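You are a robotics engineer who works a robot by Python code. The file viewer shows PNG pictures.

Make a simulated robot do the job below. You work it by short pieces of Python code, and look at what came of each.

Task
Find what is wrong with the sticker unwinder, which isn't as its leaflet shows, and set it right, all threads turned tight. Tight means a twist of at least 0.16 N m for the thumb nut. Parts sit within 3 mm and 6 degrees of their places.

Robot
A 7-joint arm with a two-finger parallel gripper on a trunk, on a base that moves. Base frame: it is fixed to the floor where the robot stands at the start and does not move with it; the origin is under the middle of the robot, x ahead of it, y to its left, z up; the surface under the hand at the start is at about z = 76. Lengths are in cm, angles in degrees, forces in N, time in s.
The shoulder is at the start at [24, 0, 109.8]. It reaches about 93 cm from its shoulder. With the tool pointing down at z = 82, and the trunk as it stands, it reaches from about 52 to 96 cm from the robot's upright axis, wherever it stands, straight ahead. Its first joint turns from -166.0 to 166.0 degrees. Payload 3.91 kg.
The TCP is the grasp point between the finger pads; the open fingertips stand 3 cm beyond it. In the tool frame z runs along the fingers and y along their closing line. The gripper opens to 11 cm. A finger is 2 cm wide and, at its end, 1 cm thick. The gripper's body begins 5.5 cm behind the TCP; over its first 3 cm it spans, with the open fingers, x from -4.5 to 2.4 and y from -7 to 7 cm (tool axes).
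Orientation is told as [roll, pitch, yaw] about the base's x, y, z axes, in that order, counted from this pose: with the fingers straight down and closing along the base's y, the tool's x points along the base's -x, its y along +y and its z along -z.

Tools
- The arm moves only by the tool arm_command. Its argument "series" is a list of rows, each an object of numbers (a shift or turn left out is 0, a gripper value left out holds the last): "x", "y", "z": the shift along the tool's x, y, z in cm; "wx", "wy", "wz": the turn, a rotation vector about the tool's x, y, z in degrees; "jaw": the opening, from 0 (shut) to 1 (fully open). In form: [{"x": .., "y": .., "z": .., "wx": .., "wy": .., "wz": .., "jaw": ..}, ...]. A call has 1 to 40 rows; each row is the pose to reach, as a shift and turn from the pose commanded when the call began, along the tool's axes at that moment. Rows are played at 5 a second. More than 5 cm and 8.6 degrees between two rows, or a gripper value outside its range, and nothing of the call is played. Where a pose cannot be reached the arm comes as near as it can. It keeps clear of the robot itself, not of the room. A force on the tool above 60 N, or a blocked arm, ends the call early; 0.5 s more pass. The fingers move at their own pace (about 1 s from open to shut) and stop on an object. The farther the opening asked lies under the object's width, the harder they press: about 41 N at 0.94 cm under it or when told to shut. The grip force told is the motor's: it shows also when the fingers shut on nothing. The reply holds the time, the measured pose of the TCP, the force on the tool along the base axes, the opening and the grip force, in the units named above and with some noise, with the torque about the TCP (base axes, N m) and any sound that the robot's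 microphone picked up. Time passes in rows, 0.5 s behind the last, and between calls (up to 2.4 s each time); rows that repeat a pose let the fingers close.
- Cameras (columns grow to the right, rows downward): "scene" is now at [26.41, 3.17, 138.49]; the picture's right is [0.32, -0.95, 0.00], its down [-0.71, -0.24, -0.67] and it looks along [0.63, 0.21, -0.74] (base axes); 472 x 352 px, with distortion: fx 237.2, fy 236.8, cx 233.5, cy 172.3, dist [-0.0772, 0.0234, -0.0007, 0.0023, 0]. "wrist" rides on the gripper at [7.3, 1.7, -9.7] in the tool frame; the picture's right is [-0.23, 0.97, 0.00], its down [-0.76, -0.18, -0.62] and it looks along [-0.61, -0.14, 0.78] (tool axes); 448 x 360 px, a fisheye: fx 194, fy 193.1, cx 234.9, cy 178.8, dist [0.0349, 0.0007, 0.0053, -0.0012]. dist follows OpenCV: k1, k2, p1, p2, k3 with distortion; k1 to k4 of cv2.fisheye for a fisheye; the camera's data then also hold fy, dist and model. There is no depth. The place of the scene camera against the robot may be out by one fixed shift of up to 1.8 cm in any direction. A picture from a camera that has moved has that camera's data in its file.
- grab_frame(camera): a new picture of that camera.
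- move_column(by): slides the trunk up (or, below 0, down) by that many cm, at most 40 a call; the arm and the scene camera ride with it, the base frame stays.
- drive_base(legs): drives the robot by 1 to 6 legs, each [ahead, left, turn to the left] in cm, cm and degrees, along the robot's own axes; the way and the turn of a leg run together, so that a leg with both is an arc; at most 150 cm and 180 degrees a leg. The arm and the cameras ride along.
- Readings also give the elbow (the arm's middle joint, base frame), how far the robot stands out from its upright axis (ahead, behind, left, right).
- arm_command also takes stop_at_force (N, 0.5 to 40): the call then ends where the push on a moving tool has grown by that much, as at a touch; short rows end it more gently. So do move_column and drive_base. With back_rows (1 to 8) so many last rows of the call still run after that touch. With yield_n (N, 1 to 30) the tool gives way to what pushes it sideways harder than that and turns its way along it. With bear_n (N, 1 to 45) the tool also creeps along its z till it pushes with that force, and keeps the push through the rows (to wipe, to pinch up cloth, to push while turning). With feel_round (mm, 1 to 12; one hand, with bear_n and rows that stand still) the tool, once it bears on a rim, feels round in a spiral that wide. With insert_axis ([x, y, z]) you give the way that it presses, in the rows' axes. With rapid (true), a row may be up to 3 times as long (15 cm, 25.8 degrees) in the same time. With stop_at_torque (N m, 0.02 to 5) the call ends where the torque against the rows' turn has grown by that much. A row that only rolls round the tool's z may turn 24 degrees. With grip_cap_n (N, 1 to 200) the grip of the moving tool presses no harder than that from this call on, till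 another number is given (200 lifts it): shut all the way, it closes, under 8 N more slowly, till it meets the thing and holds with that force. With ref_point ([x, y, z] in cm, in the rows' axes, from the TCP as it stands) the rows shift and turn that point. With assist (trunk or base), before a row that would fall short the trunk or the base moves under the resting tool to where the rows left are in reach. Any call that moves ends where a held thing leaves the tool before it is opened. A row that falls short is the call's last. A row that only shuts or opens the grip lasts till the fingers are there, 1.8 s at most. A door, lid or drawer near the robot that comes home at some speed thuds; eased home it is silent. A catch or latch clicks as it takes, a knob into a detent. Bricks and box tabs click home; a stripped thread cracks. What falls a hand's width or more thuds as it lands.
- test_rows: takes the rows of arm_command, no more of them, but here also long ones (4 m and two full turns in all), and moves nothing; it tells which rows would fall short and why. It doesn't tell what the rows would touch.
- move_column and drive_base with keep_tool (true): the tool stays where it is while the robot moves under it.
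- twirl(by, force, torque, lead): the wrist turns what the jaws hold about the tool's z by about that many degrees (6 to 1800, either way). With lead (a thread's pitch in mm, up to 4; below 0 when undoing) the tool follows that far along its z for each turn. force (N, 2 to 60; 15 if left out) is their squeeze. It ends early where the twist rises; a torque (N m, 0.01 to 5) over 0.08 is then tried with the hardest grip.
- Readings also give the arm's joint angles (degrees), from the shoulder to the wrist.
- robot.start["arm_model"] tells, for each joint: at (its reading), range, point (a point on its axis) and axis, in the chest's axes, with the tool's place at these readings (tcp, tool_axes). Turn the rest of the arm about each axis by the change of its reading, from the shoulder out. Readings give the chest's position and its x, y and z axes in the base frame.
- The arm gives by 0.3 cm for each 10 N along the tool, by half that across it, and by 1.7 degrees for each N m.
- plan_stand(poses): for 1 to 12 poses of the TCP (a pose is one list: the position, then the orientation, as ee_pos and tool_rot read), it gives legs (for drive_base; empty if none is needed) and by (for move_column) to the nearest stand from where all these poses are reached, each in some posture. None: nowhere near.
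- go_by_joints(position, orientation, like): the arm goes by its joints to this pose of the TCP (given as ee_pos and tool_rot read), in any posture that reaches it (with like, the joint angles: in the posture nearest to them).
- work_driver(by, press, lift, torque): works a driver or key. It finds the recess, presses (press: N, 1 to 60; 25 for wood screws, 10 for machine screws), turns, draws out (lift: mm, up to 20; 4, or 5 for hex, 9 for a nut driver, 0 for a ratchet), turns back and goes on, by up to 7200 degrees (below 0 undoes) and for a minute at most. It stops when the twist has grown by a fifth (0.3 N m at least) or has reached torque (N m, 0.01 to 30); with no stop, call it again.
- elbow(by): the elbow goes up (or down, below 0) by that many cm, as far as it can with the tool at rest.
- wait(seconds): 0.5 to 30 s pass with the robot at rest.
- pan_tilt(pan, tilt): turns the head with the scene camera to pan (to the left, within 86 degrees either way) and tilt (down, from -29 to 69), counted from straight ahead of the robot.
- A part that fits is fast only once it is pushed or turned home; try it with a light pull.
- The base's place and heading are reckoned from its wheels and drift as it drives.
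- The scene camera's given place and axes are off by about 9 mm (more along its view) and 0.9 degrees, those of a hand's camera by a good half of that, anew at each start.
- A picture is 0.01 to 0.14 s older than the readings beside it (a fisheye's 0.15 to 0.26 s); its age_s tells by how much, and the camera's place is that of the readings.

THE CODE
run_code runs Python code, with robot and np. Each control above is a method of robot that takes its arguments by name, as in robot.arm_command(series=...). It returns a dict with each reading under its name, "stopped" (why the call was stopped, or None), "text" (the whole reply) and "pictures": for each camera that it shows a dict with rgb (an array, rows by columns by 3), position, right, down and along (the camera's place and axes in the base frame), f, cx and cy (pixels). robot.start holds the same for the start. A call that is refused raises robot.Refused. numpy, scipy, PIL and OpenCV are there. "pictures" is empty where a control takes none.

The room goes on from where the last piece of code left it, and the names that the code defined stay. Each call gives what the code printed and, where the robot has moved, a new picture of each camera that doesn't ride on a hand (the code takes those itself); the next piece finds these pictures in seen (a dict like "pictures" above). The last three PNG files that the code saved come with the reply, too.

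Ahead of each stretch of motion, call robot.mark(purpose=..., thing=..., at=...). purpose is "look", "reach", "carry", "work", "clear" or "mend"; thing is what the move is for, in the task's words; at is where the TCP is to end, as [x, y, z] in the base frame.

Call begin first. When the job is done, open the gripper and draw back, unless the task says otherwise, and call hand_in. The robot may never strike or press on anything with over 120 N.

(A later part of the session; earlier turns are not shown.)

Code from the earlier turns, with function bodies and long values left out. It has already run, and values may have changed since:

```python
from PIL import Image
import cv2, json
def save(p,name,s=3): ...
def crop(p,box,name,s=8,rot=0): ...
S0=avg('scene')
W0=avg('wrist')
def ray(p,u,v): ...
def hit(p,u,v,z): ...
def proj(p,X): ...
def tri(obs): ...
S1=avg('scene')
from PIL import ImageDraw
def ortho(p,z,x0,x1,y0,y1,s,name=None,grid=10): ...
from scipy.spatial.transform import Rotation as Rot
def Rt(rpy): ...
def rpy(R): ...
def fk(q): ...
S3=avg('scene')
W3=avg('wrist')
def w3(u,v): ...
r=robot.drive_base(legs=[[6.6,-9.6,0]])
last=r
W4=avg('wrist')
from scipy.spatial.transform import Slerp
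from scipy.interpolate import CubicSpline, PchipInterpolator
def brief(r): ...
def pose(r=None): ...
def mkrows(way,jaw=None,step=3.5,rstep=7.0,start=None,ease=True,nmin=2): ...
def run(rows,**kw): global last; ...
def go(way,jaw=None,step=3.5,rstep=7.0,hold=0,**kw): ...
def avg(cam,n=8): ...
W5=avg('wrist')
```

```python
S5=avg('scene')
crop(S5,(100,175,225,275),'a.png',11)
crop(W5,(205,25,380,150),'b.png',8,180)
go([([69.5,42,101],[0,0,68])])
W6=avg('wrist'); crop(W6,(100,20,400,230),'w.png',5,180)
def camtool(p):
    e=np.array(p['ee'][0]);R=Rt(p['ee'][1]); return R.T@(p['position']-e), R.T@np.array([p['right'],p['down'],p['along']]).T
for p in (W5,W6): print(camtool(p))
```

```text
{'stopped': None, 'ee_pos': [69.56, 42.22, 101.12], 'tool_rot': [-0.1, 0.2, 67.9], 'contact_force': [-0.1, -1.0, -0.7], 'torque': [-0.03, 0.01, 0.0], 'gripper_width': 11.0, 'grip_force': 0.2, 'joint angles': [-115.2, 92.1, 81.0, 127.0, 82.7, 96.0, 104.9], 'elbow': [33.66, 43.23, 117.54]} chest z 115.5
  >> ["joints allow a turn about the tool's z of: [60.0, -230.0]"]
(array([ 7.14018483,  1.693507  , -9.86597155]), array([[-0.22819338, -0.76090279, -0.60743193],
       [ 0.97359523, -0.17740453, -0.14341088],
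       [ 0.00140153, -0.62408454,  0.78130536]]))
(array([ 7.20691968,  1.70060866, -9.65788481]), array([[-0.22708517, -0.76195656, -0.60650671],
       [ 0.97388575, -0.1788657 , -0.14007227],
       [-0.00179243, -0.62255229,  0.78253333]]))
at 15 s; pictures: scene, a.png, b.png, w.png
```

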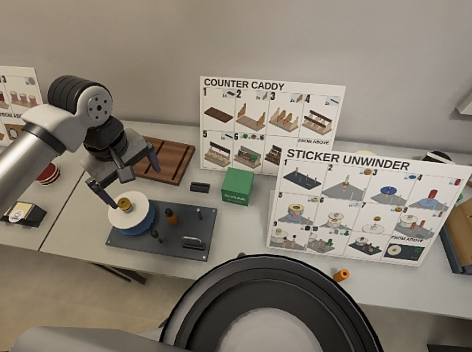

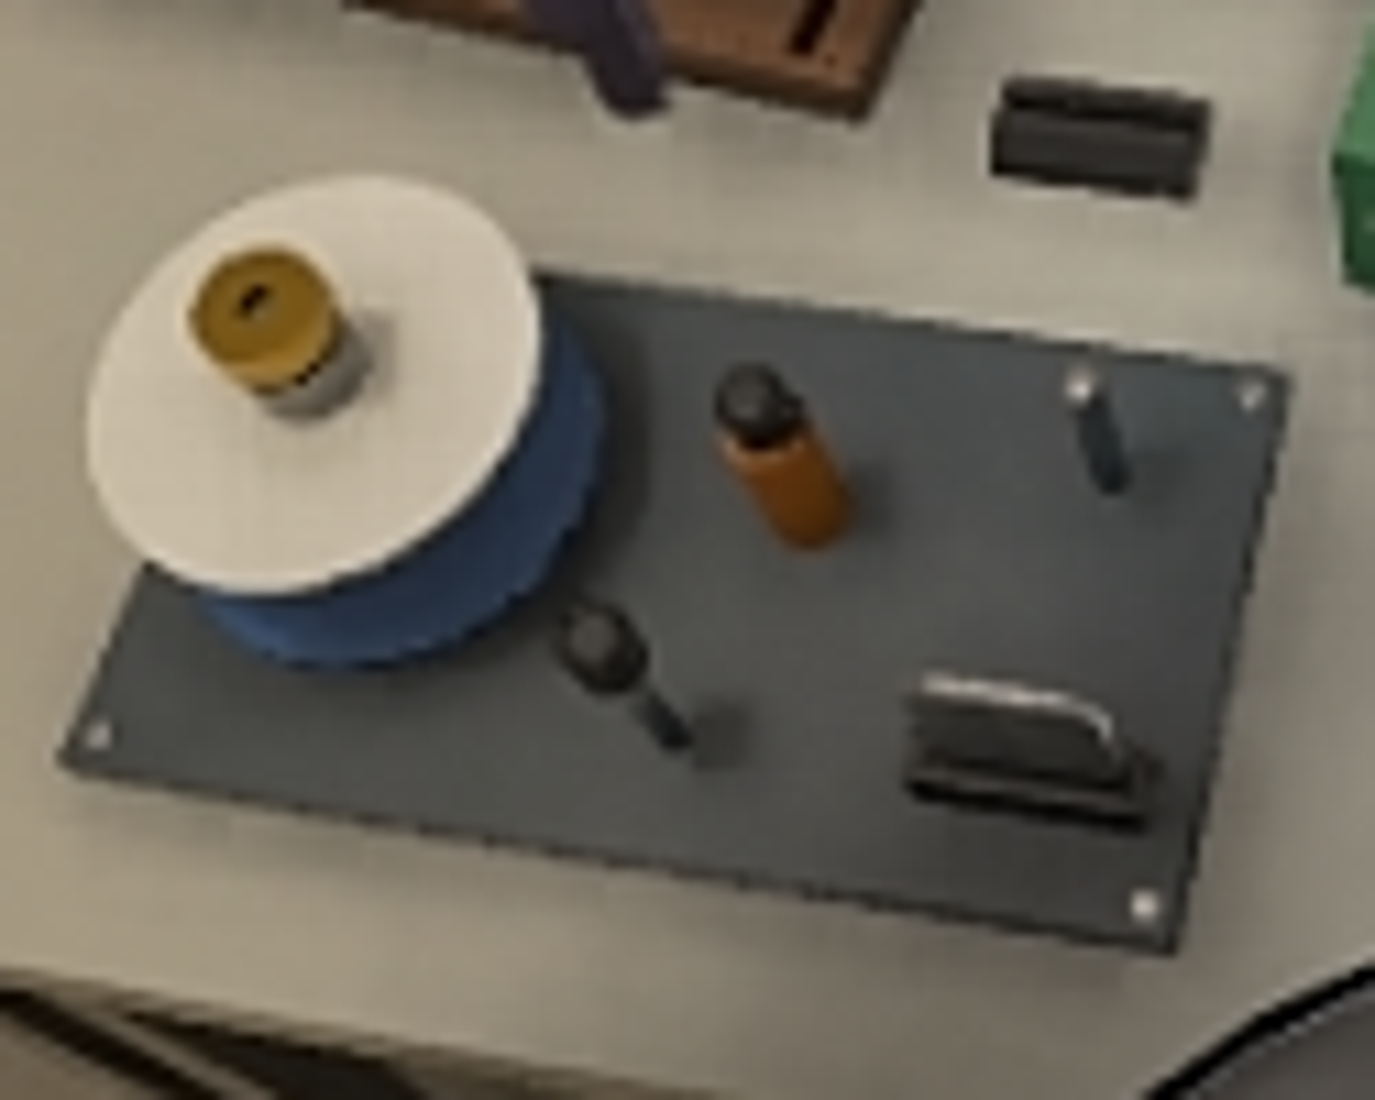

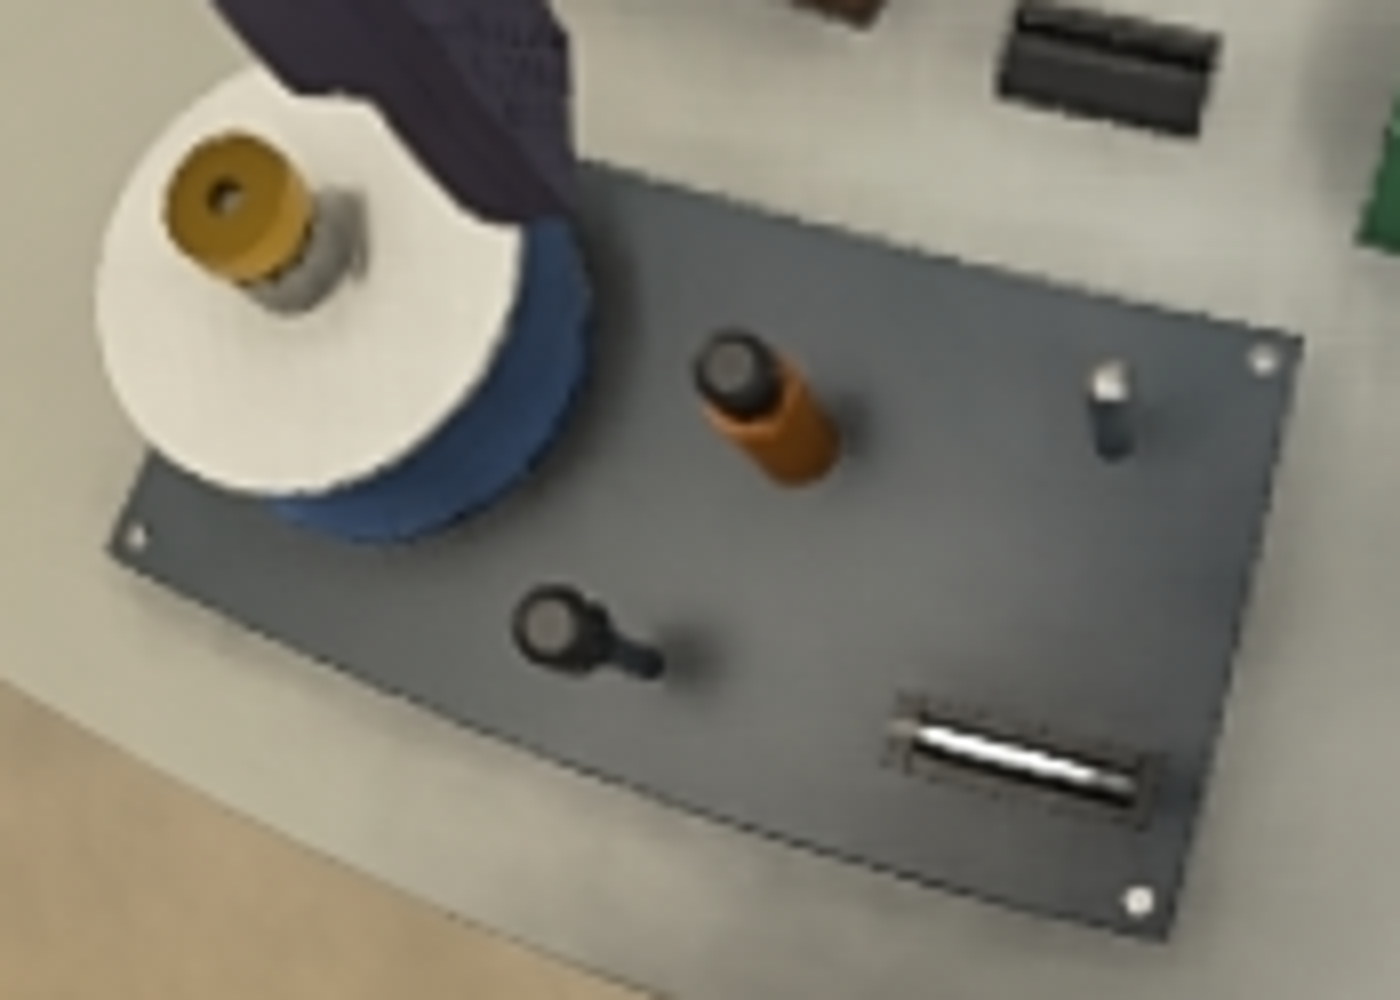

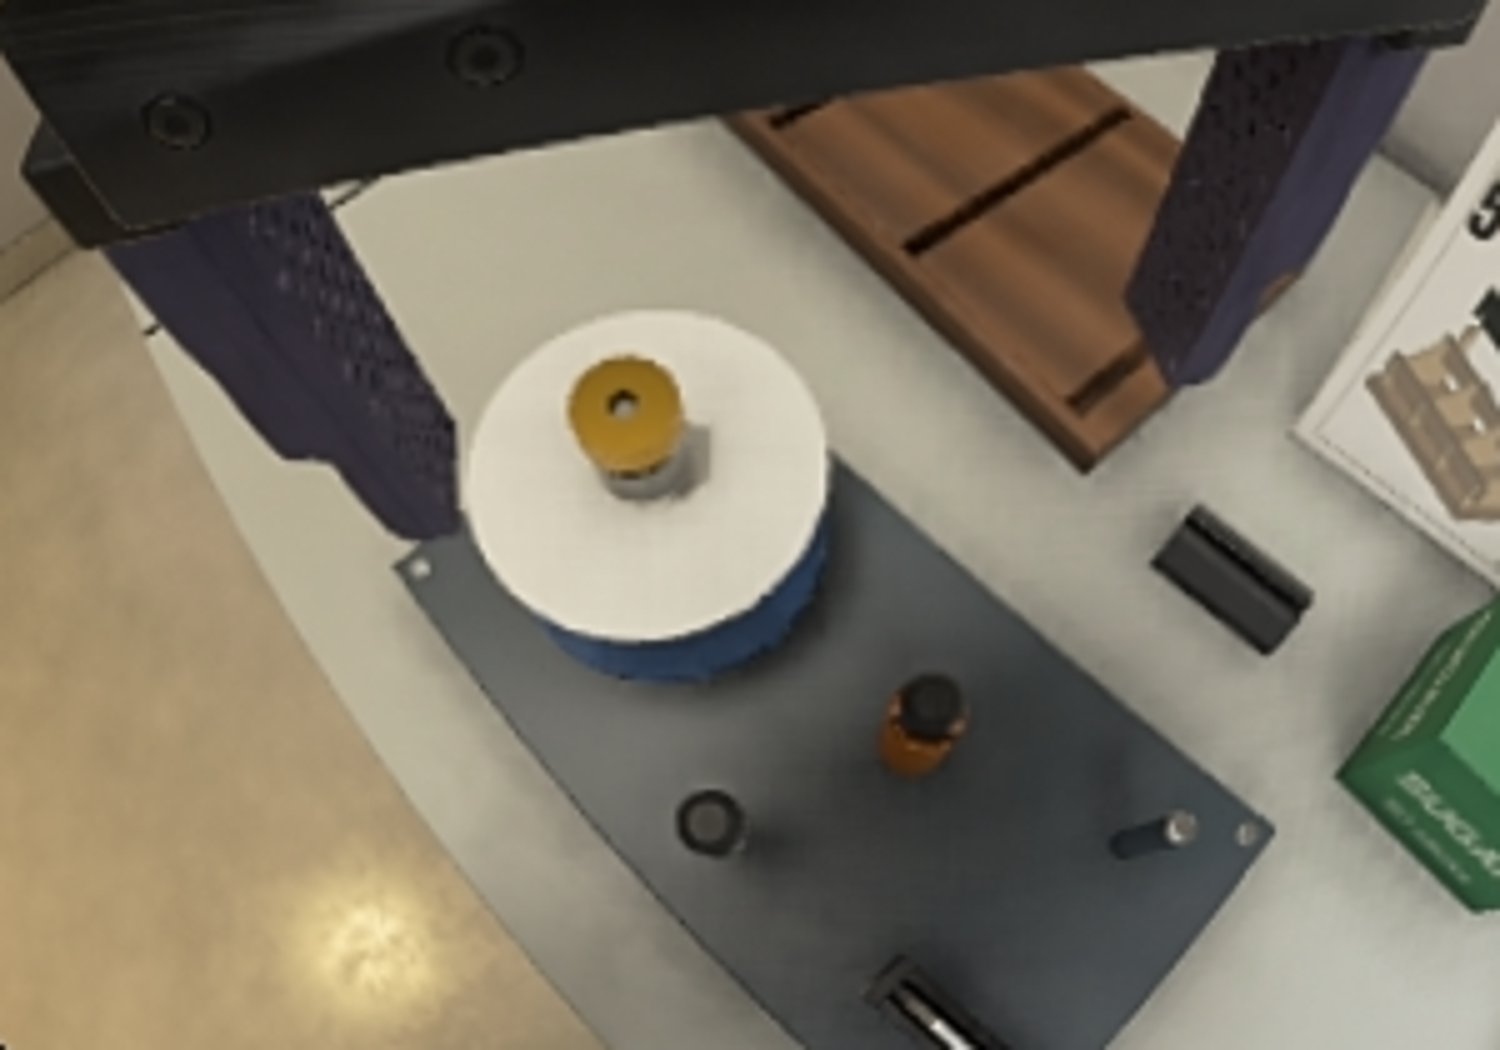

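```python
def c5(u,v): return (380-u/8-.5,150-v/8-.5)
def c6(u,v): return (400-u/5-.5,230-v/5-.5)
F=dict(nut=((226,196),(623,402)),scrFL=((135,538),(420,568)),scrBR=((1262,360),(1246,833)),capF=((551,626),(709,822)),capB=((733,366),(934,702)),spin=((1108,380),(1181,828)),cFL=((107,548),(393,567)),cBR=((1303,338),(1275,830)),blkA=((995,97),(1152,563)),blkB=((1198,137),(1270,657)))
for k,(a,b) in F.items():
    X,e=tri([(W5,*c5(*a)),(W6,*c6(*b))]); print(k,X.round(2),e)
```

```text
nut [68.51 50.22 87.47] [array([ 0.31, -0.98]), array([-0.94,  0.95])]
scrFL [59.99 53.02 79.46] [array([ 0.36, -0.36]), array([-0.6 ,  0.18])]
scrBR [78.38 28.93 75.93] [array([ 0.05, -0.33]), array([-0.25,  0.32])]
capF [64.31 39.73 84.41] [array([ 0.31, -0.55]), array([-0.71,  0.43])]
capB [71.18 39.1  83.82] [array([ 0.23, -0.89]), array([-0.82,  0.87])]
spin [74.72 31.71 82.1 ] [array([ 0.1 , -0.57]), array([-0.47,  0.58])]
cFL [59.34 53.13 80.21] [array([ 0.7 , -0.59]), array([-1.1 ,  0.23])]
cBR [79.5  28.11 75.43] [array([ 0.06, -0.44]), array([-0.33,  0.44])]
blkA [83.15 39.   75.39] [array([ 0.02, -0.51]), array([-0.32,  0.54])]
blkB [84.27 33.01 75.19] [array([ 0.03, -0.56]), array([-0.36,  0.59])]
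at 15 s; pictures: none, as the robot has not moved
```

```python
go([([68.5,50,95],[0,0,110])],jaw=0.5)
W7=avg('wrist'); crop(W7,(100,20,400,230),'w.png',5,180); print(camtool(W7))
```

```text
{'stopped': None, 'ee_pos': [68.62, 50.05, 95.08], 'tool_rot': [0.2, -0.2, 110.5], 'contact_force': [0.5, -0.6, -0.4], 'torque': [0.02, -0.01, 0.01], 'gripper_width': 5.55, 'grip_force': 0.1, 'joint angles': [-116.3, 89.2, 89.6, 116.2, 90.6, 90.9, 74.8], 'elbow': [32.83, 42.86, 114.99]} chest z 115.5
  >> ["joints allow a turn about the tool's z of: [90.0, -250.0]"]
(array([ 7.48429804,  1.71297575, -9.67026354]), array([[-2.29679988e-01, -7.62008323e-01, -6.05563783e-01],
       [ 9.73206511e-01, -1.79962927e-01, -1.42728664e-01],
       [-2.01165689e-04, -6.22175860e-01,  7.82925139e-01]]))
at 17 s; pictures: scene, w.png
```

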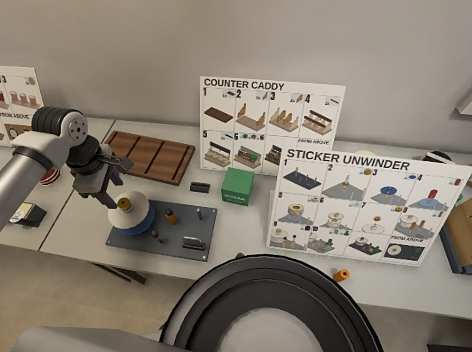

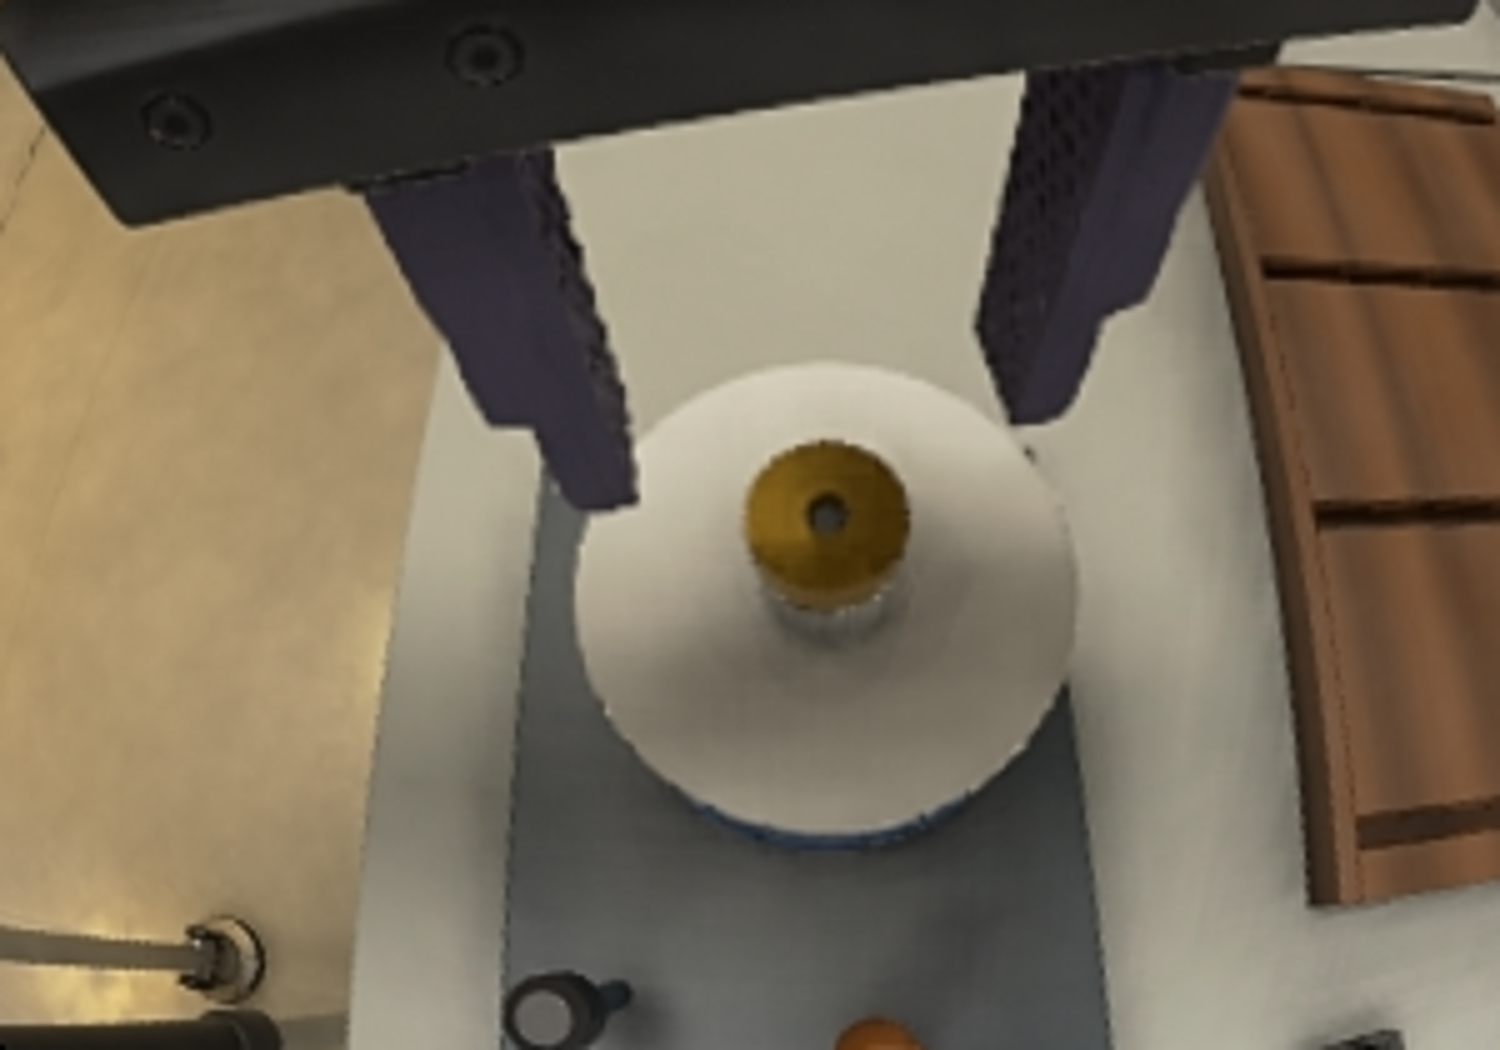

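```python
def cropg(p,box,name,s=8,gam=1.0):
    a=p['rgb'].astype(float)/255; a=(a**gam*255).astype(np.uint8)
    im=Image.fromarray(a).crop(box); im=im.resize((im.width*s,im.height*s),Image.BICUBIC).rotate(180); im.save(name)
cropg(W7,(60,0,400,230),'a.png',4,0.7)
cropg(W5,(170,130,400,230),'b.png',6,0.8)
cropg(W4,(290,0,448,130),'c.png',9,0.8)
```

```text
at 17 s; pictures: a.png, b.png, c.png
```

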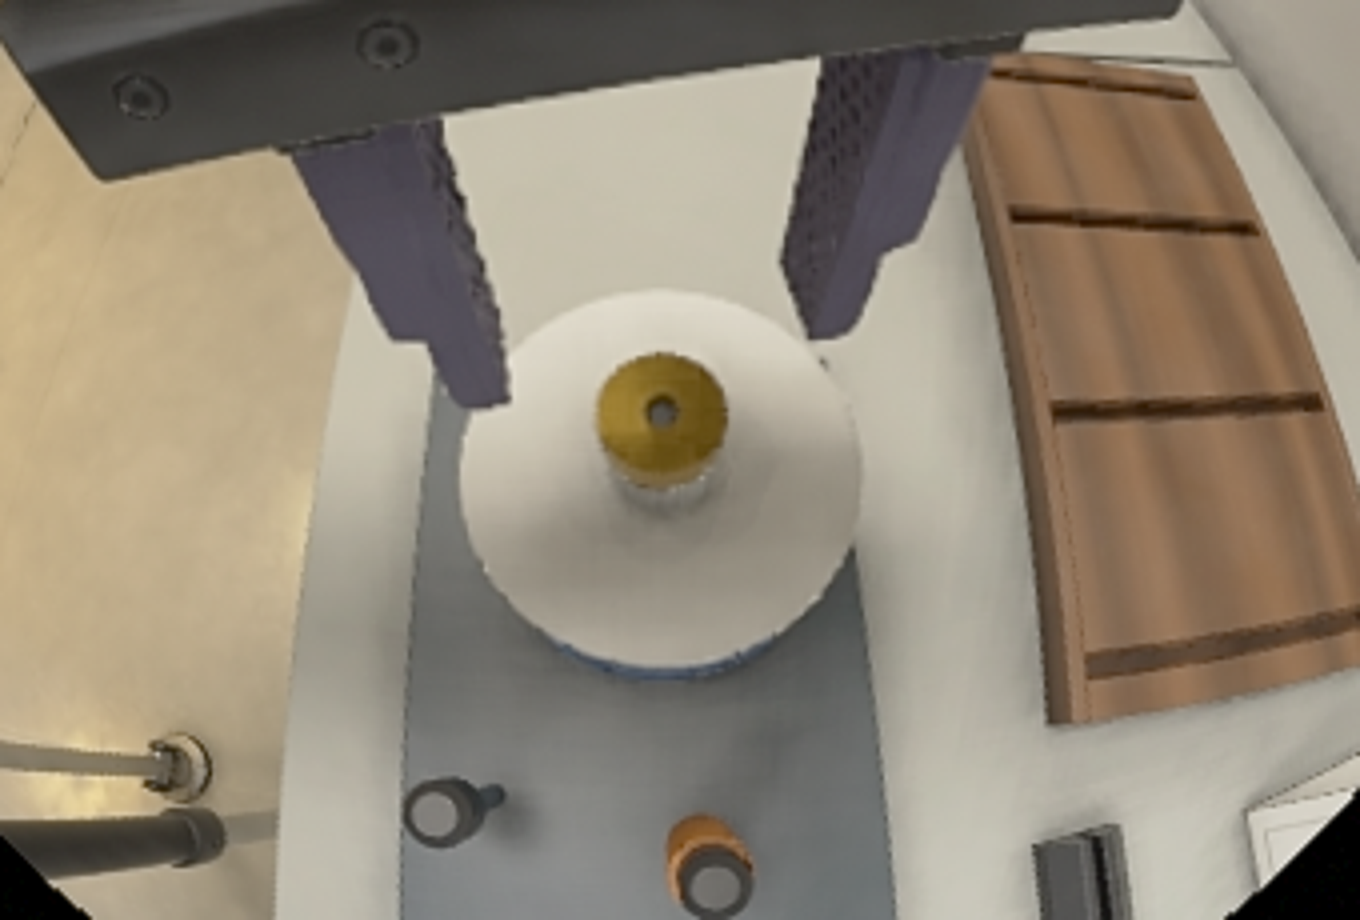

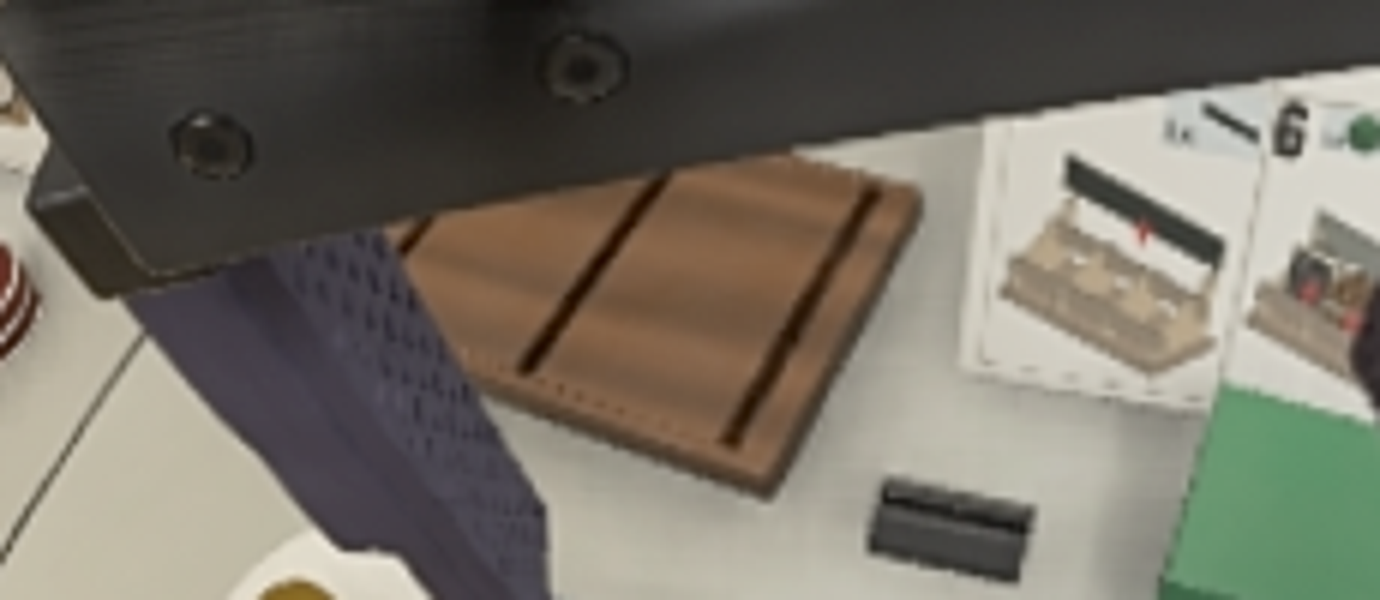

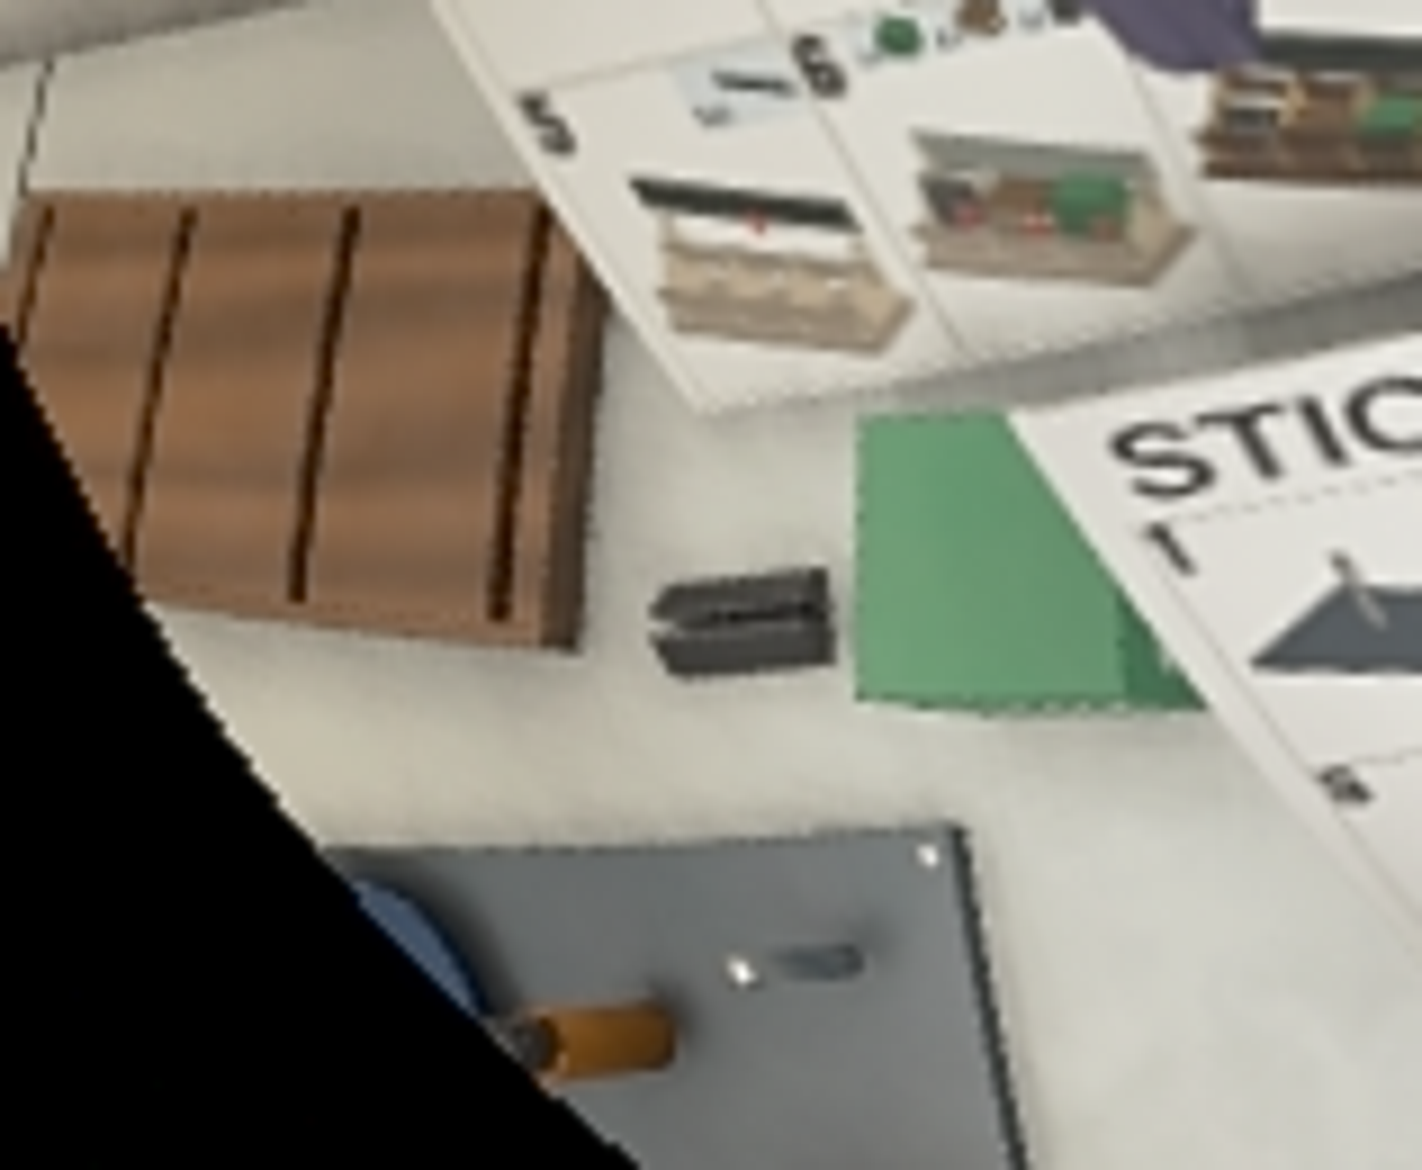

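```python
from scipy.optimize import least_squares
az=np.radians(13.2); 
MP=np.array([7.45*np.cos(az),7.45*np.sin(az),-9.71])
Ms=[camtool(p)[1] for p in (W5,W6,W7)]; MR=Rot.from_matrix(np.array(Ms)).mean().as_matrix()
def camR(p):
    M=np.array([p['right'],p['down'],p['along']]).T; U,_,Vt=np.linalg.svd(M); return U@Vt
def toolpose(p):
    R=camR(p)@MR.T; return p['position']-R@MP,R
CAL=np.zeros(6)
def cor(p,cal=None):
    cal=CAL if cal is None else cal
    e,R=toolpose(p); q=dict(p); q['position']=p['position']+R@cal[:3]
    M=camR(p)@Rot.from_rotvec(np.radians(cal[3:6])).as_matrix(); q['right'],q['down'],q['along']=M.T; return q
def cc(box,s): return lambda u,v:(box[2]-u/s-.5,box[3]-v/s-.5)
c7=cc((60,0,400,230),4); c7b=cc((100,20,400,230),5); c5b=cc((170,130,400,230),6); c4=cc((290,0,448,130),9); w3=cc((0,0,448,260),3)
OBS={
'nut':[(W5,*c5(226,196)),(W6,*c6(623,402)),(W7,*c7b(827,512))],
'scrFL':[(W5,*c5(135,538)),(W6,*c6(420,568))],
'scrBR':[(W5,*c5(1262,360)),(W6,*c6(1246,833)),(W4,*c4(928,856))],
'capF':[(W5,*c5(549,626)),(W6,*c6(708,823)),(W7,*c7(433,816))],
'capB':[(W5,*c5(731,364)),(W6,*c6(934,702)),(W7,*c7(715,887))],
'spin':[(W5,*c5(1108,380)),(W6,*c6(1181,828))],
'cFL':[(W5,*c5(107,548)),(W6,*c6(393,567))],
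'cBR':[(W5,*c5(1303,338)),(W6,*c6(1275,830)),(W4,*c4(955,825))],
'blkA':[(W5,*c5(995,97)),(W6,*c6(1152,563)),(W7,*c7(1033,843)),(W4,*c4(672,679))],
'blkB':[(W5,*c5(1198,137)),(W6,*c6(1270,657)),(W4,*c4(837,664))],
'sl1':[(W5,*c5b(729,444)),(W6,*c6(1072,406)),(W7,*c7(1087,667)),(W4,*c4(498,620))],
'sl2':[(W5,*c5b(525,373)),(W6,*c6(910,249)),(W7,*c7(1053,412)),(W4,*c4(296,602))],
'sl2b':[(W6,*c6(1129,114)),(W7,*c7(1322,401)),(W4,*c4(351,207))],
'brd':[(W5,*c5b(770,499)),(W6,*c6(1088,475)),(W7,*c7(1050,726)),(W4,*c4(580,654))],
'leaf2':[(W5,*c5b(958,371)),(W6,*c6(1290,433)),(W7,*c7(1247,812)),(W4,*c4(703,418))],
}
# fingertip inner corners: (picture, half opening, side y, x sign, pixel)
FT=[(W7,5.5/2,+1,+1,c7b(638,502)),(W7,5.5/2,-1,+1,c7b(1012,425)),(W7,5.5/2,-1,-1,c7b(976,330)),
    (W6,5.5,+1,+1,c6(459,529)),(W6,5.5,-1,+1,c6(1173,386)),(W6,5.5,-1,-1,c6(1125,298)),(W6,5.5,+1,-1,c6(454,420))]
def BA(OBS,useF=1.0,verbose=True):
    keys=list(OBS); X0=np.concatenate([tri(OBS[k])[0] for k in keys])
    def res(x):
        cal=x[:6]; out=[]; cache={}
        for i,k in enumerate(keys):
            for p,u,v in OBS[k]:
                if id(p) not in cache: cache[id(p)]=cor(p,cal)
                out+=list(proj(cache[id(p)],x[9+3*i:12+3*i])[0]-[u,v])
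        for p,h,sy,sx,uv in FT:
            e,R=toolpose(p); out+=list(useF*(proj(cor(p,cal),e+R@[sx*x[6],sy*(h+x[8]),x[7]])[0]-uv))
        out+=list(cal[:3]/0.5*0.3)+list(cal[3:]/0.6*0.3)+[(x[6]-1)/0.2*.3,(x[7]-3)/0.1*.3,x[8]/0.1*.3]
        return np.array(out)
    s=least_squares(res,np.r_[np.zeros(6),1,3,0,X0],loss='soft_l1',f_scale=0.5)
    sd=np.sqrt(np.diag(np.linalg.inv(s.jac.T@s.jac)))*0.3
    if verbose:
        print('cal',s.x[:9].round(3),'sd',sd[:9].round(3)); j=0
        for i,k in enumerate(keys):
            n=2*len(OBS[k]); print(k,s.x[9+3*i:12+3*i].round(2),sd[9+3*i:12+3*i].round(2),s.fun[j:j+n].round(1)); j+=n
        print('F',s.fun[j:].round(1))
    return s.x[:6],{k:s.x[9+3*i:12+3*i] for i,k in enumerate(keys)}
BA(OBS,0.0); CAL,PT=BA(OBS,1.0)
print(toolpose(W7)[0],rpy(toolpose(W7)[1]))
```

```text
cal [ 0.031 -0.593 -0.225 -0.144 -0.583  0.472  1.     3.     0.   ] sd [0.102 0.079 0.525 0.144 0.151 0.087 0.2   0.1   0.1  ]
nut [69.39 50.57 86.5 ] [0.08 0.13 0.58] [ 0.2 -0.7 -0.6  0.1  0.   0.1]
scrFL [60.43 54.18 77.23] [0.15 0.48 0.97] [ 0.3 -0.3 -0.4  0.1]
scrBR [79.03 28.38 75.82] [0.09 0.11 0.54] [ 0.7  0.2 -0.2 -0.1 -0.3 -0.1]
capF [64.94 39.53 83.81] [0.05 0.05 0.55] [-0.  -0.1 -1.1  0.1  0.3  0.3]
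capB [71.99 38.75 83.51] [0.08 0.06 0.55] [-0.  -0.3 -1.3  0.4  0.3  0.1]
spin [75.54 31.18 81.37] [0.11 0.09 0.58] [ 0.  -0.2 -0.1  0.1]
cFL [59.71 54.35 77.96] [0.25 0.68 1.26] [ 0.6 -0.6 -0.9  0.2]
cBR [80.07 27.59 75.52] [0.1  0.11 0.54] [ 0.9  0.  -0.3 -0.1 -0.3 -0. ]
blkA [84.18 38.62 74.89] [0.15 0.09 0.57] [ 0.6  0.1  0.1  0.4  0.  -0.3 -1.2 -0.1]
blkB [85.13 32.4  74.86] [0.12 0.12 0.54] [ 0.4 -0.2 -0.3  0.  -0.1  0.1]
sl1 [85.44 45.2  77.08] [0.15 0.09 0.55] [ 0.7 -0.5 -1.  -0.1 -0.   0.2 -0.   0.1]
sl2 [85.19 55.69 76.9 ] [0.22 0.14 0.58] [ 0.7 -0.4 -0.2 -0.2 -0.1 -0.   0.2  0.6]
sl2b [100.52  56.16  77.07] [0.22 0.15 0.54] [ 0.3  0.7  0.  -0.4 -0.   0.1]
brd [84.79 43.13 75.02] [0.15 0.08 0.55] [ 0.  -0.4 -0.1  0.4  0.2 -0.1  0.1  0.3]
leaf2 [93.7  38.55 75.05] [0.17 0.11 0.54] [ 0.8 -0.2 -0.6  0.3  0.4 -0.2  0.1  0.9]
F [ 0.   0.   0.   0.   0.   0.   0.  -0.   0.   0.   0.   0.   0.   0.
  0.  -0.4 -0.1 -0.1 -0.3  0.2  0.   0.   0. ]
cal [-0.406 -0.13  -0.152  0.472 -0.261 -0.1    0.899  3.006  0.06 ] sd [0.055 0.036 0.119 0.098 0.121 0.05  0.015 0.098 0.028]
nut [68.82 50.18 87.4 ] [0.03 0.12 0.25] [ 0.3 -0.7 -1.8  0.1  0.   0.2]
scrFL [60.   53.77 78.14] [0.16 0.47 0.82] [ 0.3 -0.4 -0.4  0.1]
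scrBR [78.59 28.82 75.97] [0.07 0.07 0.18] [ 0.3 -0.1 -0.1 -0.2 -0.   0.3]
capF [64.65 39.64 84.54] [0.04 0.04 0.17] [-0.   0.1 -2.2 -0.1  0.3  0.4]
capB [71.47 38.94 84.24] [0.03 0.04 0.17] [ 0.1 -0.4 -2.3  0.2  0.2  0.2]
spin [75.1  31.64 81.63] [0.09 0.06 0.29] [ 0.  -0.4 -0.1  0.2]
cFL [59.28 53.99 78.74] [0.28 0.69 1.19] [ 0.6 -0.8 -0.9  0.2]
cBR [79.63 28.02 75.65] [0.08 0.07 0.19] [ 0.5 -0.2 -0.2 -0.1 -0.   0.3]
blkA [83.38 38.86 75.56] [0.09 0.07 0.19] [ 0.3  0.2 -0.7  0.3  0.2  0.1 -0.4 -0.3]
blkB [84.59 32.88 74.96] [0.1  0.08 0.19] [ 0.1 -0.3 -0.1 -0.   0.1  0.3]
sl1 [84.65 45.33 77.5 ] [0.1  0.08 0.2 ] [ 0.1 -0.5 -1.9 -0.3 -0.   0.4  0.2  0. ]
sl2 [84.21 55.58 77.34] [0.14 0.13 0.24] [ 0.4 -0.5 -1.  -0.2  0.   0.2  0.1  0.3]
sl2b [99.49 56.4  77.21] [0.17 0.12 0.21] [-0.4  0.8  0.5 -0.1  0.  -0. ]
brd [83.96 43.27 75.59] [0.1  0.07 0.22] [-0.4 -0.4 -0.9  0.2  0.4  0.2  0.6  0.1]
leaf2 [92.84 38.86 75.48] [0.14 0.08 0.21] [ 0.1 -0.  -1.5  0.   0.9  0.   0.5  0.8]
F [-0.4 -0.   0.2  0.1  0.3  0.3  0.3 -0.9  0.6  0.2 -0.4  0.4  0.2 -1.5
 -0.2 -0.1 -0.1  0.2 -0.1 -0.1 -0.2  0.   0.2]
[68.70119657 49.82106705 95.03192028] [  0.21397534  -0.1435749  110.42006923]
at 17 s; pictures: none, as the robot has not moved
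```

```python
r=robot.grab_frame(camera='wrist'); p=r['pictures']['wrist']; print(r['text'],r['taken']); print(p['position'],W7['position'],p['along'],W7['along'],p['age_s'])
print(np.abs(p['rgb'].astype(float)-W7['rgb']).mean())
L=[robot.grab_frame(camera='wrist')['pictures']['wrist'] for _ in range(3)]
print([ (l['age_s'],np.abs(l['rgb'].astype(float)-p['rgb']).mean()) for l in L])
def fkbase(r):
    t,R,pts=fk(r['joint angles']); C=np.array(r['chest axes']).T; c=np.array(r['chest position']); return c+C@t,C@R,c+pts@C.T
e,R,_=fkbase(last); print(e,rpy(R),last['ee_pos'],last['tool_rot'],last['chest position'],last['chest axes'],last['robot x, y, heading'])
```

```text
taken 
[ 69.68  42.42 104.73] [ 69.68  42.42 104.73] [-0.0819  0.6188 -0.7813] [-0.0819  0.6188 -0.7813] 0.197
8.267235036375661
[(0.197, np.float64(2.226264880952381)), (0.197, np.float64(10.089409722222221)), (0.197, np.float64(1.7432126322751322))]
[68.53790411 49.90580956 94.92928789] [ 1.64726657e-01 -1.03412324e-01  1.10386658e+02] [68.62, 50.05, 95.08] [0.2, -0.2, 110.5] [38.85, 9.67, 115.5] [[0.9961, 0.0885, 0.0], [-0.0885, 0.9961, 0.0], [0.0, 0.0, 1.0]] [24.79, 8.48, 5.0]
at 17 s; pictures: none, as the robot has not moved
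```

```python
W7b=avg('wrist',12)
g=lambda p:cv2.cvtColor(p['rgb'],cv2.COLOR_RGB2GRAY).astype(np.float32)
def shift(a,b,box):
    A=g(a)[box[1]:box[3],box[0]:box[2]];B=g(b)[box[1]:box[3],box[0]:box[2]]
    M=np.eye(2,3,dtype=np.float32); c,M=cv2.findTransformECC(A,B,M,cv2.MOTION_TRANSLATION,(3,100,1e-6),None,3); return M[:,2].round(2),round(c,4)
for box in [(215,100,255,150),(270,10,310,45),(70,40,150,200),(260,120,310,190)]: print(box,shift(W7,W7b,box))
print([l['rgb'].mean().round(1) for l in L],p['rgb'].mean(),W7['rgb'].mean())
```

```text
(215, 100, 255, 150) (array([ 0.01, -0.01], dtype=float32), 1.0)
(270, 10, 310, 45) (array([-0.,  0.], dtype=float32), 1.0)
(70, 40, 150, 200) (array([-0.,  0.], dtype=float32), 1.0)
(260, 120, 310, 190) (array([-0.,  0.], dtype=float32), 1.0)
[np.float64(97.2), np.float64(89.3), np.float64(97.7)] 99.3270667989418 91.06794188161376
at 17 s; pictures: none, as the robot has not moved
```

```python
for i in range(2):
    last=robot.wait(seconds=0.5); p=avg('wrist',3)
    print(last['ee_pos'],last['tool_rot'],last['joint angles'],last['chest position'],p['position'],p['along'],p['right'],shift(W7,p,(215,100,255,150)),camtool(p)[0].round(2))
```

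```text
[68.63, 50.03, 95.11] [0.2, -0.2, 110.3] [-116.3, 89.3, 89.6, 116.2, 90.6, 90.9, 74.9] [38.85, 9.67, 115.5] [ 69.68  42.39 104.75] [-0.0805  0.6195 -0.7809] [-0.9923 -0.1241  0.0039] (array([-0.02, -0.56], dtype=float32), 0.9977) [ 7.5   1.7  -9.66]
[68.63, 50.03, 95.11] [0.2, -0.2, 110.3] [-116.3, 89.3, 89.6, 116.2, 90.6, 90.9, 74.9] [38.85, 9.67, 115.5] [ 69.68  42.39 104.76] [-0.0804  0.6196 -0.7808] [-0.9923 -0.1238  0.004 ] (array([-0.02, -0.64], dtype=float32), 0.9976) [ 7.5   1.7  -9.67]
at 18 s; pictures: scene
```

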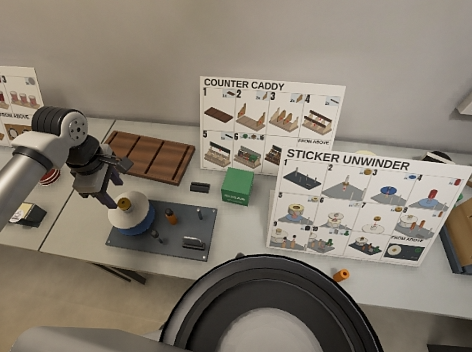

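```python
W7c=avg('wrist',12)
def loc(a,b,u,v,h=10):
    box=(max(0,int(u-h)),max(0,int(v-h)),int(u+h),int(v+h)); return shift(a,b,box)[0]
for k in OBS:
    for i,(p,u,v) in enumerate(OBS[k]):
        if p is W7:
            d=loc(W7,W7c,u,v); print(k,d); OBS[k][i]=(W7c,u+d[0],v+d[1])
LAG={id(W5):np.array([-7,16,-10,15.])/20, id(W6):np.array([-3.3,12.1,-5.9,33.])/20}
def pert(p,d,w):
    e,R=toolpose(p); Q=Rot.from_rotvec(np.radians(w)).as_matrix(); q=dict(p)
    q['position']=e+d+Q@(p['position']-e); q['right'],q['down'],q['along']=(Q@camR(p)).T; return q
def BA(OBS,useF=1.0,verbose=True,sp=0.04,sr=0.06):
    keys=list(OBS); X0=np.concatenate([tri(OBS[k])[0] for k in keys]); n0=9+len(X0)
    views={}
    for k in keys:
        for p,u,v in OBS[k]: views[id(p)]=p
    vid=list(views)
    def cams(x):
        c={}
        for j,i in enumerate(vid):
            y=x[n0+7*j:n0+7*j+7]; lg=LAG.get(i,np.zeros(4))*y[6]
            c[i]=cor(pert(views[i],y[:3]-lg[:3],y[3:6]-np.array([0,0,lg[3]])),x[:6])
        return c
    def res(x):
        cal=x[:6]; out=[]; cache=cams(x)
        for i,k in enumerate(keys):
            for p,u,v in OBS[k]: out+=list(proj(cache[id(p)],x[9+3*i:12+3*i])[0]-[u,v])
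        for p,h,sy,sx,uv in FT:
            e,R=toolpose(p); out+=list(useF*(proj(cor(p,cal),e+R@[sx*x[6],sy*(h+x[8]),x[7]])[0]-uv))
        out+=list(cal[:3]/0.5*0.3)+list(cal[3:]/0.6*0.3)+[(x[6]-1)/0.2*.3,(x[7]-3)/0.05*.3,x[8]/0.1*.3]
        out+=list((x[n0:].reshape(-1,7)/np.array([sp,sp,sp,sr,sr,sr,0.3])*0.3).ravel())
        return np.array(out)
    s=least_squares(res,np.r_[np.zeros(6),1,3,0,X0,np.zeros(7*len(vid))],loss='soft_l1',f_scale=0.6)
    sd=np.sqrt(np.diag(np.linalg.inv(s.jac.T@s.jac)))*0.3
    if verbose:
        print('cal',s.x[:9].round(3),'sd',sd[:9].round(3),'cost',s.cost); j=0
        for i,k in enumerate(keys):
            n=2*len(OBS[k]); print(k,s.x[9+3*i:12+3*i].round(2),sd[9+3*i:12+3*i].round(2),s.fun[j:j+n].round(1)); j+=n
        print('F',s.fun[j:j+2*len(FT)].round(1)); print(s.x[n0:].reshape(-1,7).round(2))
    c=cams(s.x)
    return s.x[:6],{k:s.x[9+3*i:12+3*i] for i,k in enumerate(keys)},c
BA(OBS,0.0); CAL,PT,CV=BA(OBS,1.0)
```

```text
nut [ 0.1  -0.48]
capF [ 1.23 -0.68]
capB [ 1.11 -1.41]
blkA [ 0.3  -1.94]
sl1 [-0.14 -1.75]
sl2 [-0.67 -1.29]
sl2b [-0.95 -1.76]
brd [ 0.03 -1.31]
leaf2 [ 0.11 -2.25]
cal [-1.37e-01 -7.27e-01  7.00e-03 -1.00e-03 -3.17e-01  3.75e-01  1.00e+00
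  3.00e+00 -0.00e+00] sd [0.118 0.147 0.5   0.172 0.186 0.171 0.2   0.05  0.1  ] cost 2.144100719300907
nut [69.41 50.56 86.44] [0.15 0.18 0.57] [-0.  -0.   0.2  0.1 -0.  -0.1]
scrFL [60.4  54.33 76.85] [0.17 0.5  0.95] [-0.1  0.1  0.1 -0. ]
scrBR [78.99 28.45 75.84] [0.16 0.13 0.54] [ 0.   0.2  0.1 -0.2 -0.   0. ]
capF [64.94 39.56 83.79] [0.1  0.09 0.53] [ 0.1  0.1 -0.  -0.1 -0.   0. ]
capB [71.92 38.78 83.58] [0.14 0.1  0.53] [ 0.  -0.2 -0.3  0.2  0.1  0.1]
spin [75.4  31.27 81.83] [0.16 0.12 0.58] [-0.   0.1  0.  -0.1]
cFL [59.62 54.67 77.33] [0.19 0.53 0.98] [ 0.2 -0.2 -0.3  0.1]
cBR [80.03 27.64 75.51] [0.16 0.13 0.54] [ 0.2  0.1 -0.1 -0.1 -0.1  0. ]
blkA [83.91 38.57 75.22] [0.2  0.13 0.55] [ 0.1  0.2  0.4  0.2 -0.2 -0.2 -0.7 -0.5]
blkB [85.02 32.46 74.9 ] [0.19 0.15 0.54] [-0.2 -0.1  0.1  0.1  0.1  0. ]
sl1 [85.21 45.09 77.26] [0.22 0.15 0.54] [ 0.1 -0.3 -0.6 -0.3 -0.1  0.4  0.1 -0.1]
sl2 [84.88 55.31 77.3 ] [0.26 0.2  0.56] [ 0.1  0.1  0.  -0.3  0.  -0.   0.3  0.3]
sl2b [100.16  55.81  77.23] [0.32 0.22 0.54] [ 0.2  0.5 -0.1 -0.1 -0.4 -0.2]
brd [84.6  43.06 75.18] [0.21 0.14 0.55] [-0.6 -0.2  0.3  0.3  0.1 -0.1  0.3  0.2]
leaf2 [93.3  38.47 75.3 ] [0.24 0.16 0.54] [ 0.  -0.2 -0.4 -0.   0.2  0.1  0.3  0.3]
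F [ 0. -0.  0. -0.  0.  0.  0. -0.  0.  0.  0.  0.  0.  0.]
[[-0.01 -0.01 -0.01 -0.02  0.02  0.01 -0.14]
 [ 0.01 -0.    0.02  0.01 -0.03  0.01  0.18]
 [-0.01  0.   -0.01  0.    0.01 -0.01  0.  ]
 [ 0.    0.01  0.01  0.02  0.   -0.01  0.  ]]
cal [-2.830e-01 -1.570e-01 -2.140e-01  2.580e-01 -1.000e-03 -3.530e-01
  9.180e-01  3.003e+00  8.700e-02] sd [0.06  0.04  0.097 0.133 0.134 0.078 0.015 0.05  0.029] cost 3.794405904790981
nut [68.8  50.15 87.43] [0.05 0.14 0.24] [ 0.1 -0.1 -0.1  0.  -0.   0. ]
scrFL [59.96 53.87 77.79] [0.15 0.48 0.82] [-0.2  0.2  0.2 -0.1]
scrBR [78.52 28.66 76.53] [0.09 0.09 0.22] [-0.   0.1  0.1 -0.2  0.1  0.1]
capF [64.56 39.51 84.58] [0.05 0.06 0.18] [ 0.   0.1 -0.4 -0.2  0.1  0.2]
capB [71.4  38.81 84.36] [0.05 0.07 0.18] [ 0.1 -0.3 -0.4  0.1  0.1  0.1]
spin [74.94 31.46 82.5 ] [0.1  0.08 0.29] [ 0. -0. -0.  0.]
cFL [59.19 54.22 78.22] [0.17 0.49 0.81] [ 0.2 -0.2 -0.2  0.1]
cBR [79.56 27.87 76.21] [0.1  0.09 0.21] [ 0.1 -0.  -0.  -0.1  0.   0.1]
blkA [83.24 38.69 75.99] [0.11 0.1  0.22] [ 0.1  0.2  0.3  0.2 -0.2 -0.2 -0.6 -0.5]
blkB [84.43 32.68 75.62] [0.12 0.1  0.23] [-0.3 -0.1  0.2  0.1  0.2  0.1]
sl1 [84.45 45.14 77.97] [0.12 0.12 0.22] [ 0.  -0.4 -0.5 -0.3 -0.1  0.4  0.2 -0.1]
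sl2 [83.98 55.16 78.03] [0.15 0.18 0.26] [ 0.1 -0.   0.1 -0.3 -0.1  0.   0.2  0.2]
sl2b [99.1  55.89 77.89] [0.21 0.18 0.23] [ 0.3  0.7 -0.1 -0.2 -0.4 -0.2]
brd [83.87 43.12 75.94] [0.12 0.11 0.23] [-0.6 -0.2  0.3  0.3  0.1 -0.1  0.3  0.2]
leaf2 [92.54 38.69 76.02] [0.14 0.11 0.21] [-0.  -0.1 -0.3  0.   0.3  0.   0.4  0.3]
F [-0.2  0.2 -0.   0.   0.1  0.4  0.3 -0.4  0.5 -0.1 -0.4  0.3 -0.1 -0.7]
[[-0.05 -0.04 -0.02 -0.07  0.05  0.    0.09]
 [ 0.08 -0.04  0.01 -0.01 -0.05  0.04  0.37]
 [-0.04  0.06 -0.    0.02  0.02 -0.05  0.  ]
 [ 0.02  0.03  0.02  0.09 -0.03 -0.04  0.  ]]
at 18 s; pictures: none, as the robot has not moved
```

```python
from scipy.ndimage import map_coordinates, gaussian_filter1d
def circ(c,r,n=72,a0=0,a1=360):
    a=np.radians(np.linspace(a0,a1,n)); return np.stack([c[0]+r*np.cos(a),c[1]+r*np.sin(a),np.full(n,c[2])],1)
def ov(p,circs,center,half,name=None,s=None,gam=0.8,rot=True,pts=()):
    uv=proj(p,center)[0]; s=s or int(600/half); u0,v0=int(uv[0]-half),int(uv[1]-half)
    a=((p['rgb']/255.)**gam*255).astype(np.uint8)
    im=Image.fromarray(a).crop((u0,v0,u0+2*half,v0+2*half)).resize((2*half*s,2*half*s),Image.BICUBIC); d=ImageDraw.Draw(im)
    cols=[(255,0,0),(0,255,0),(0,160,255),(255,0,255),(255,255,0),(0,255,255)]
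    for i,(c,r) in enumerate(circs):
        q=(proj(p,circ(c,r,48))-[u0,v0]+.5)*s
        for x,y in q: d.ellipse([x-1.2,y-1.2,x+1.2,y+1.2],fill=cols[i%6])
    for X in pts:
        x,y=(proj(p,X)[0]-[u0,v0]+.5)*s; d.line([x-5,y,x+5,y],fill=(255,0,0)); d.line([x,y-5,x,y+5],fill=(255,0,0))
    if rot: im=im.rotate(180)
    if name: im.save(name)
    return im
def edges(p,c,r,w=3.0,n=72,a0=0,a1=360,minc=8):
    P=circ(c,r,n,a0,a1); uv=proj(p,P); P2=circ(c,r*1.01,n,a0,a1); 
    tn=proj(p,circ(c,r,n,a0+1,a1+1))-uv; nr=np.stack([tn[:,1],-tn[:,0]],1); nr/=np.linalg.norm(nr,axis=1)[:,None]
    t=np.arange(-w-1.5,w+1.51,0.1); out=[]; img=p['rgb'].astype(float)
    for a,b in zip(uv,nr):
        q=a+t[:,None]*b
        prof=np.stack([map_coordinates(img[...,k],[q[:,1],q[:,0]],order=1) for k in range(3)],1)
        gr=np.linalg.norm(gaussian_filter1d(prof,6,axis=0,order=1),axis=1)*10; gr[:15]=0;gr[-15:]=0
        i=gr.argmax()
        if gr[i]>minc and 15<i<len(t)-16: out.append(q[i])
    return np.array(out)
def fitcirc(views,c,r,fix={},w=3.0,it=3,verbose=True):
    """views: list of (p,a0,a1)"""
    x=np.array([*c,r],float); free=[i for i in range(4) if i not in fix]
    for i in fix: x[i]=fix[i]
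    for k in range(it):
        E=[(p,np.array([ray(p,*q) for q in edges(p,x[:3],x[3],w if k==0 else min(w,1.5),max(12,int((a1-a0)/5)),a0,a1)])) for p,a0,a1 in views]
        def res(y):
            z=x.copy(); z[free]=y; o=[]
            for p,D in E:
                if len(D)==0: continue
                t=(z[2]-p['position'][2])/D[:,2]; H=p['position']+D*t[:,None]
                o+=list((np.hypot(H[:,0]-z[0],H[:,1]-z[1])-z[3])/t*p['f'])
            return np.array(o)
        s=least_squares(res,x[free],loss='cauchy',f_scale=0.3); x[free]=s.x
    if verbose: print('circle',x.round(3),'n',len(s.fun),'med',np.median(np.abs(s.fun)).round(2))
    return x
V4,V5,V6,V7=[CV[id(p)] for p in (W4,W5,W6,W7c)]
nut=fitcirc([(V5,0,180),(V6,-10,190),(V7,0,180)],PT['nut'],1.5)
fl=fitcirc([(V5,90,330),(V6,0,360),(V7,-180,130)],[68.8,50.15,84.3],5.5,w=5)
bl=fitcirc([(V5,200,330),(V6,220,330),(V7,250,290)],[68.8,50.15,78],5.5,w=4)
n=nut[:2]
C=[(nut[:3],nut[3]),([*n,nut[2]-1.2],nut[3]),([*n,fl[2]],1.3),(fl[:3],fl[3]),(bl[:3],bl[3])]
ov(V5,C,fl[:3],45,'a.png'); ov(V6,C,fl[:3],50,'b.png'); ov(V7,C,fl[:3],60,'c.png')
```

```text
circle [68.796 50.123 87.383  1.603] n 112 med 0.21
circle [68.789 50.075 83.686  5.819] n 170 med 0.13
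circle [68.739 50.875 77.723  6.254] n 53 med 0.36
at 18 s; pictures: a.png, b.png, c.png
```

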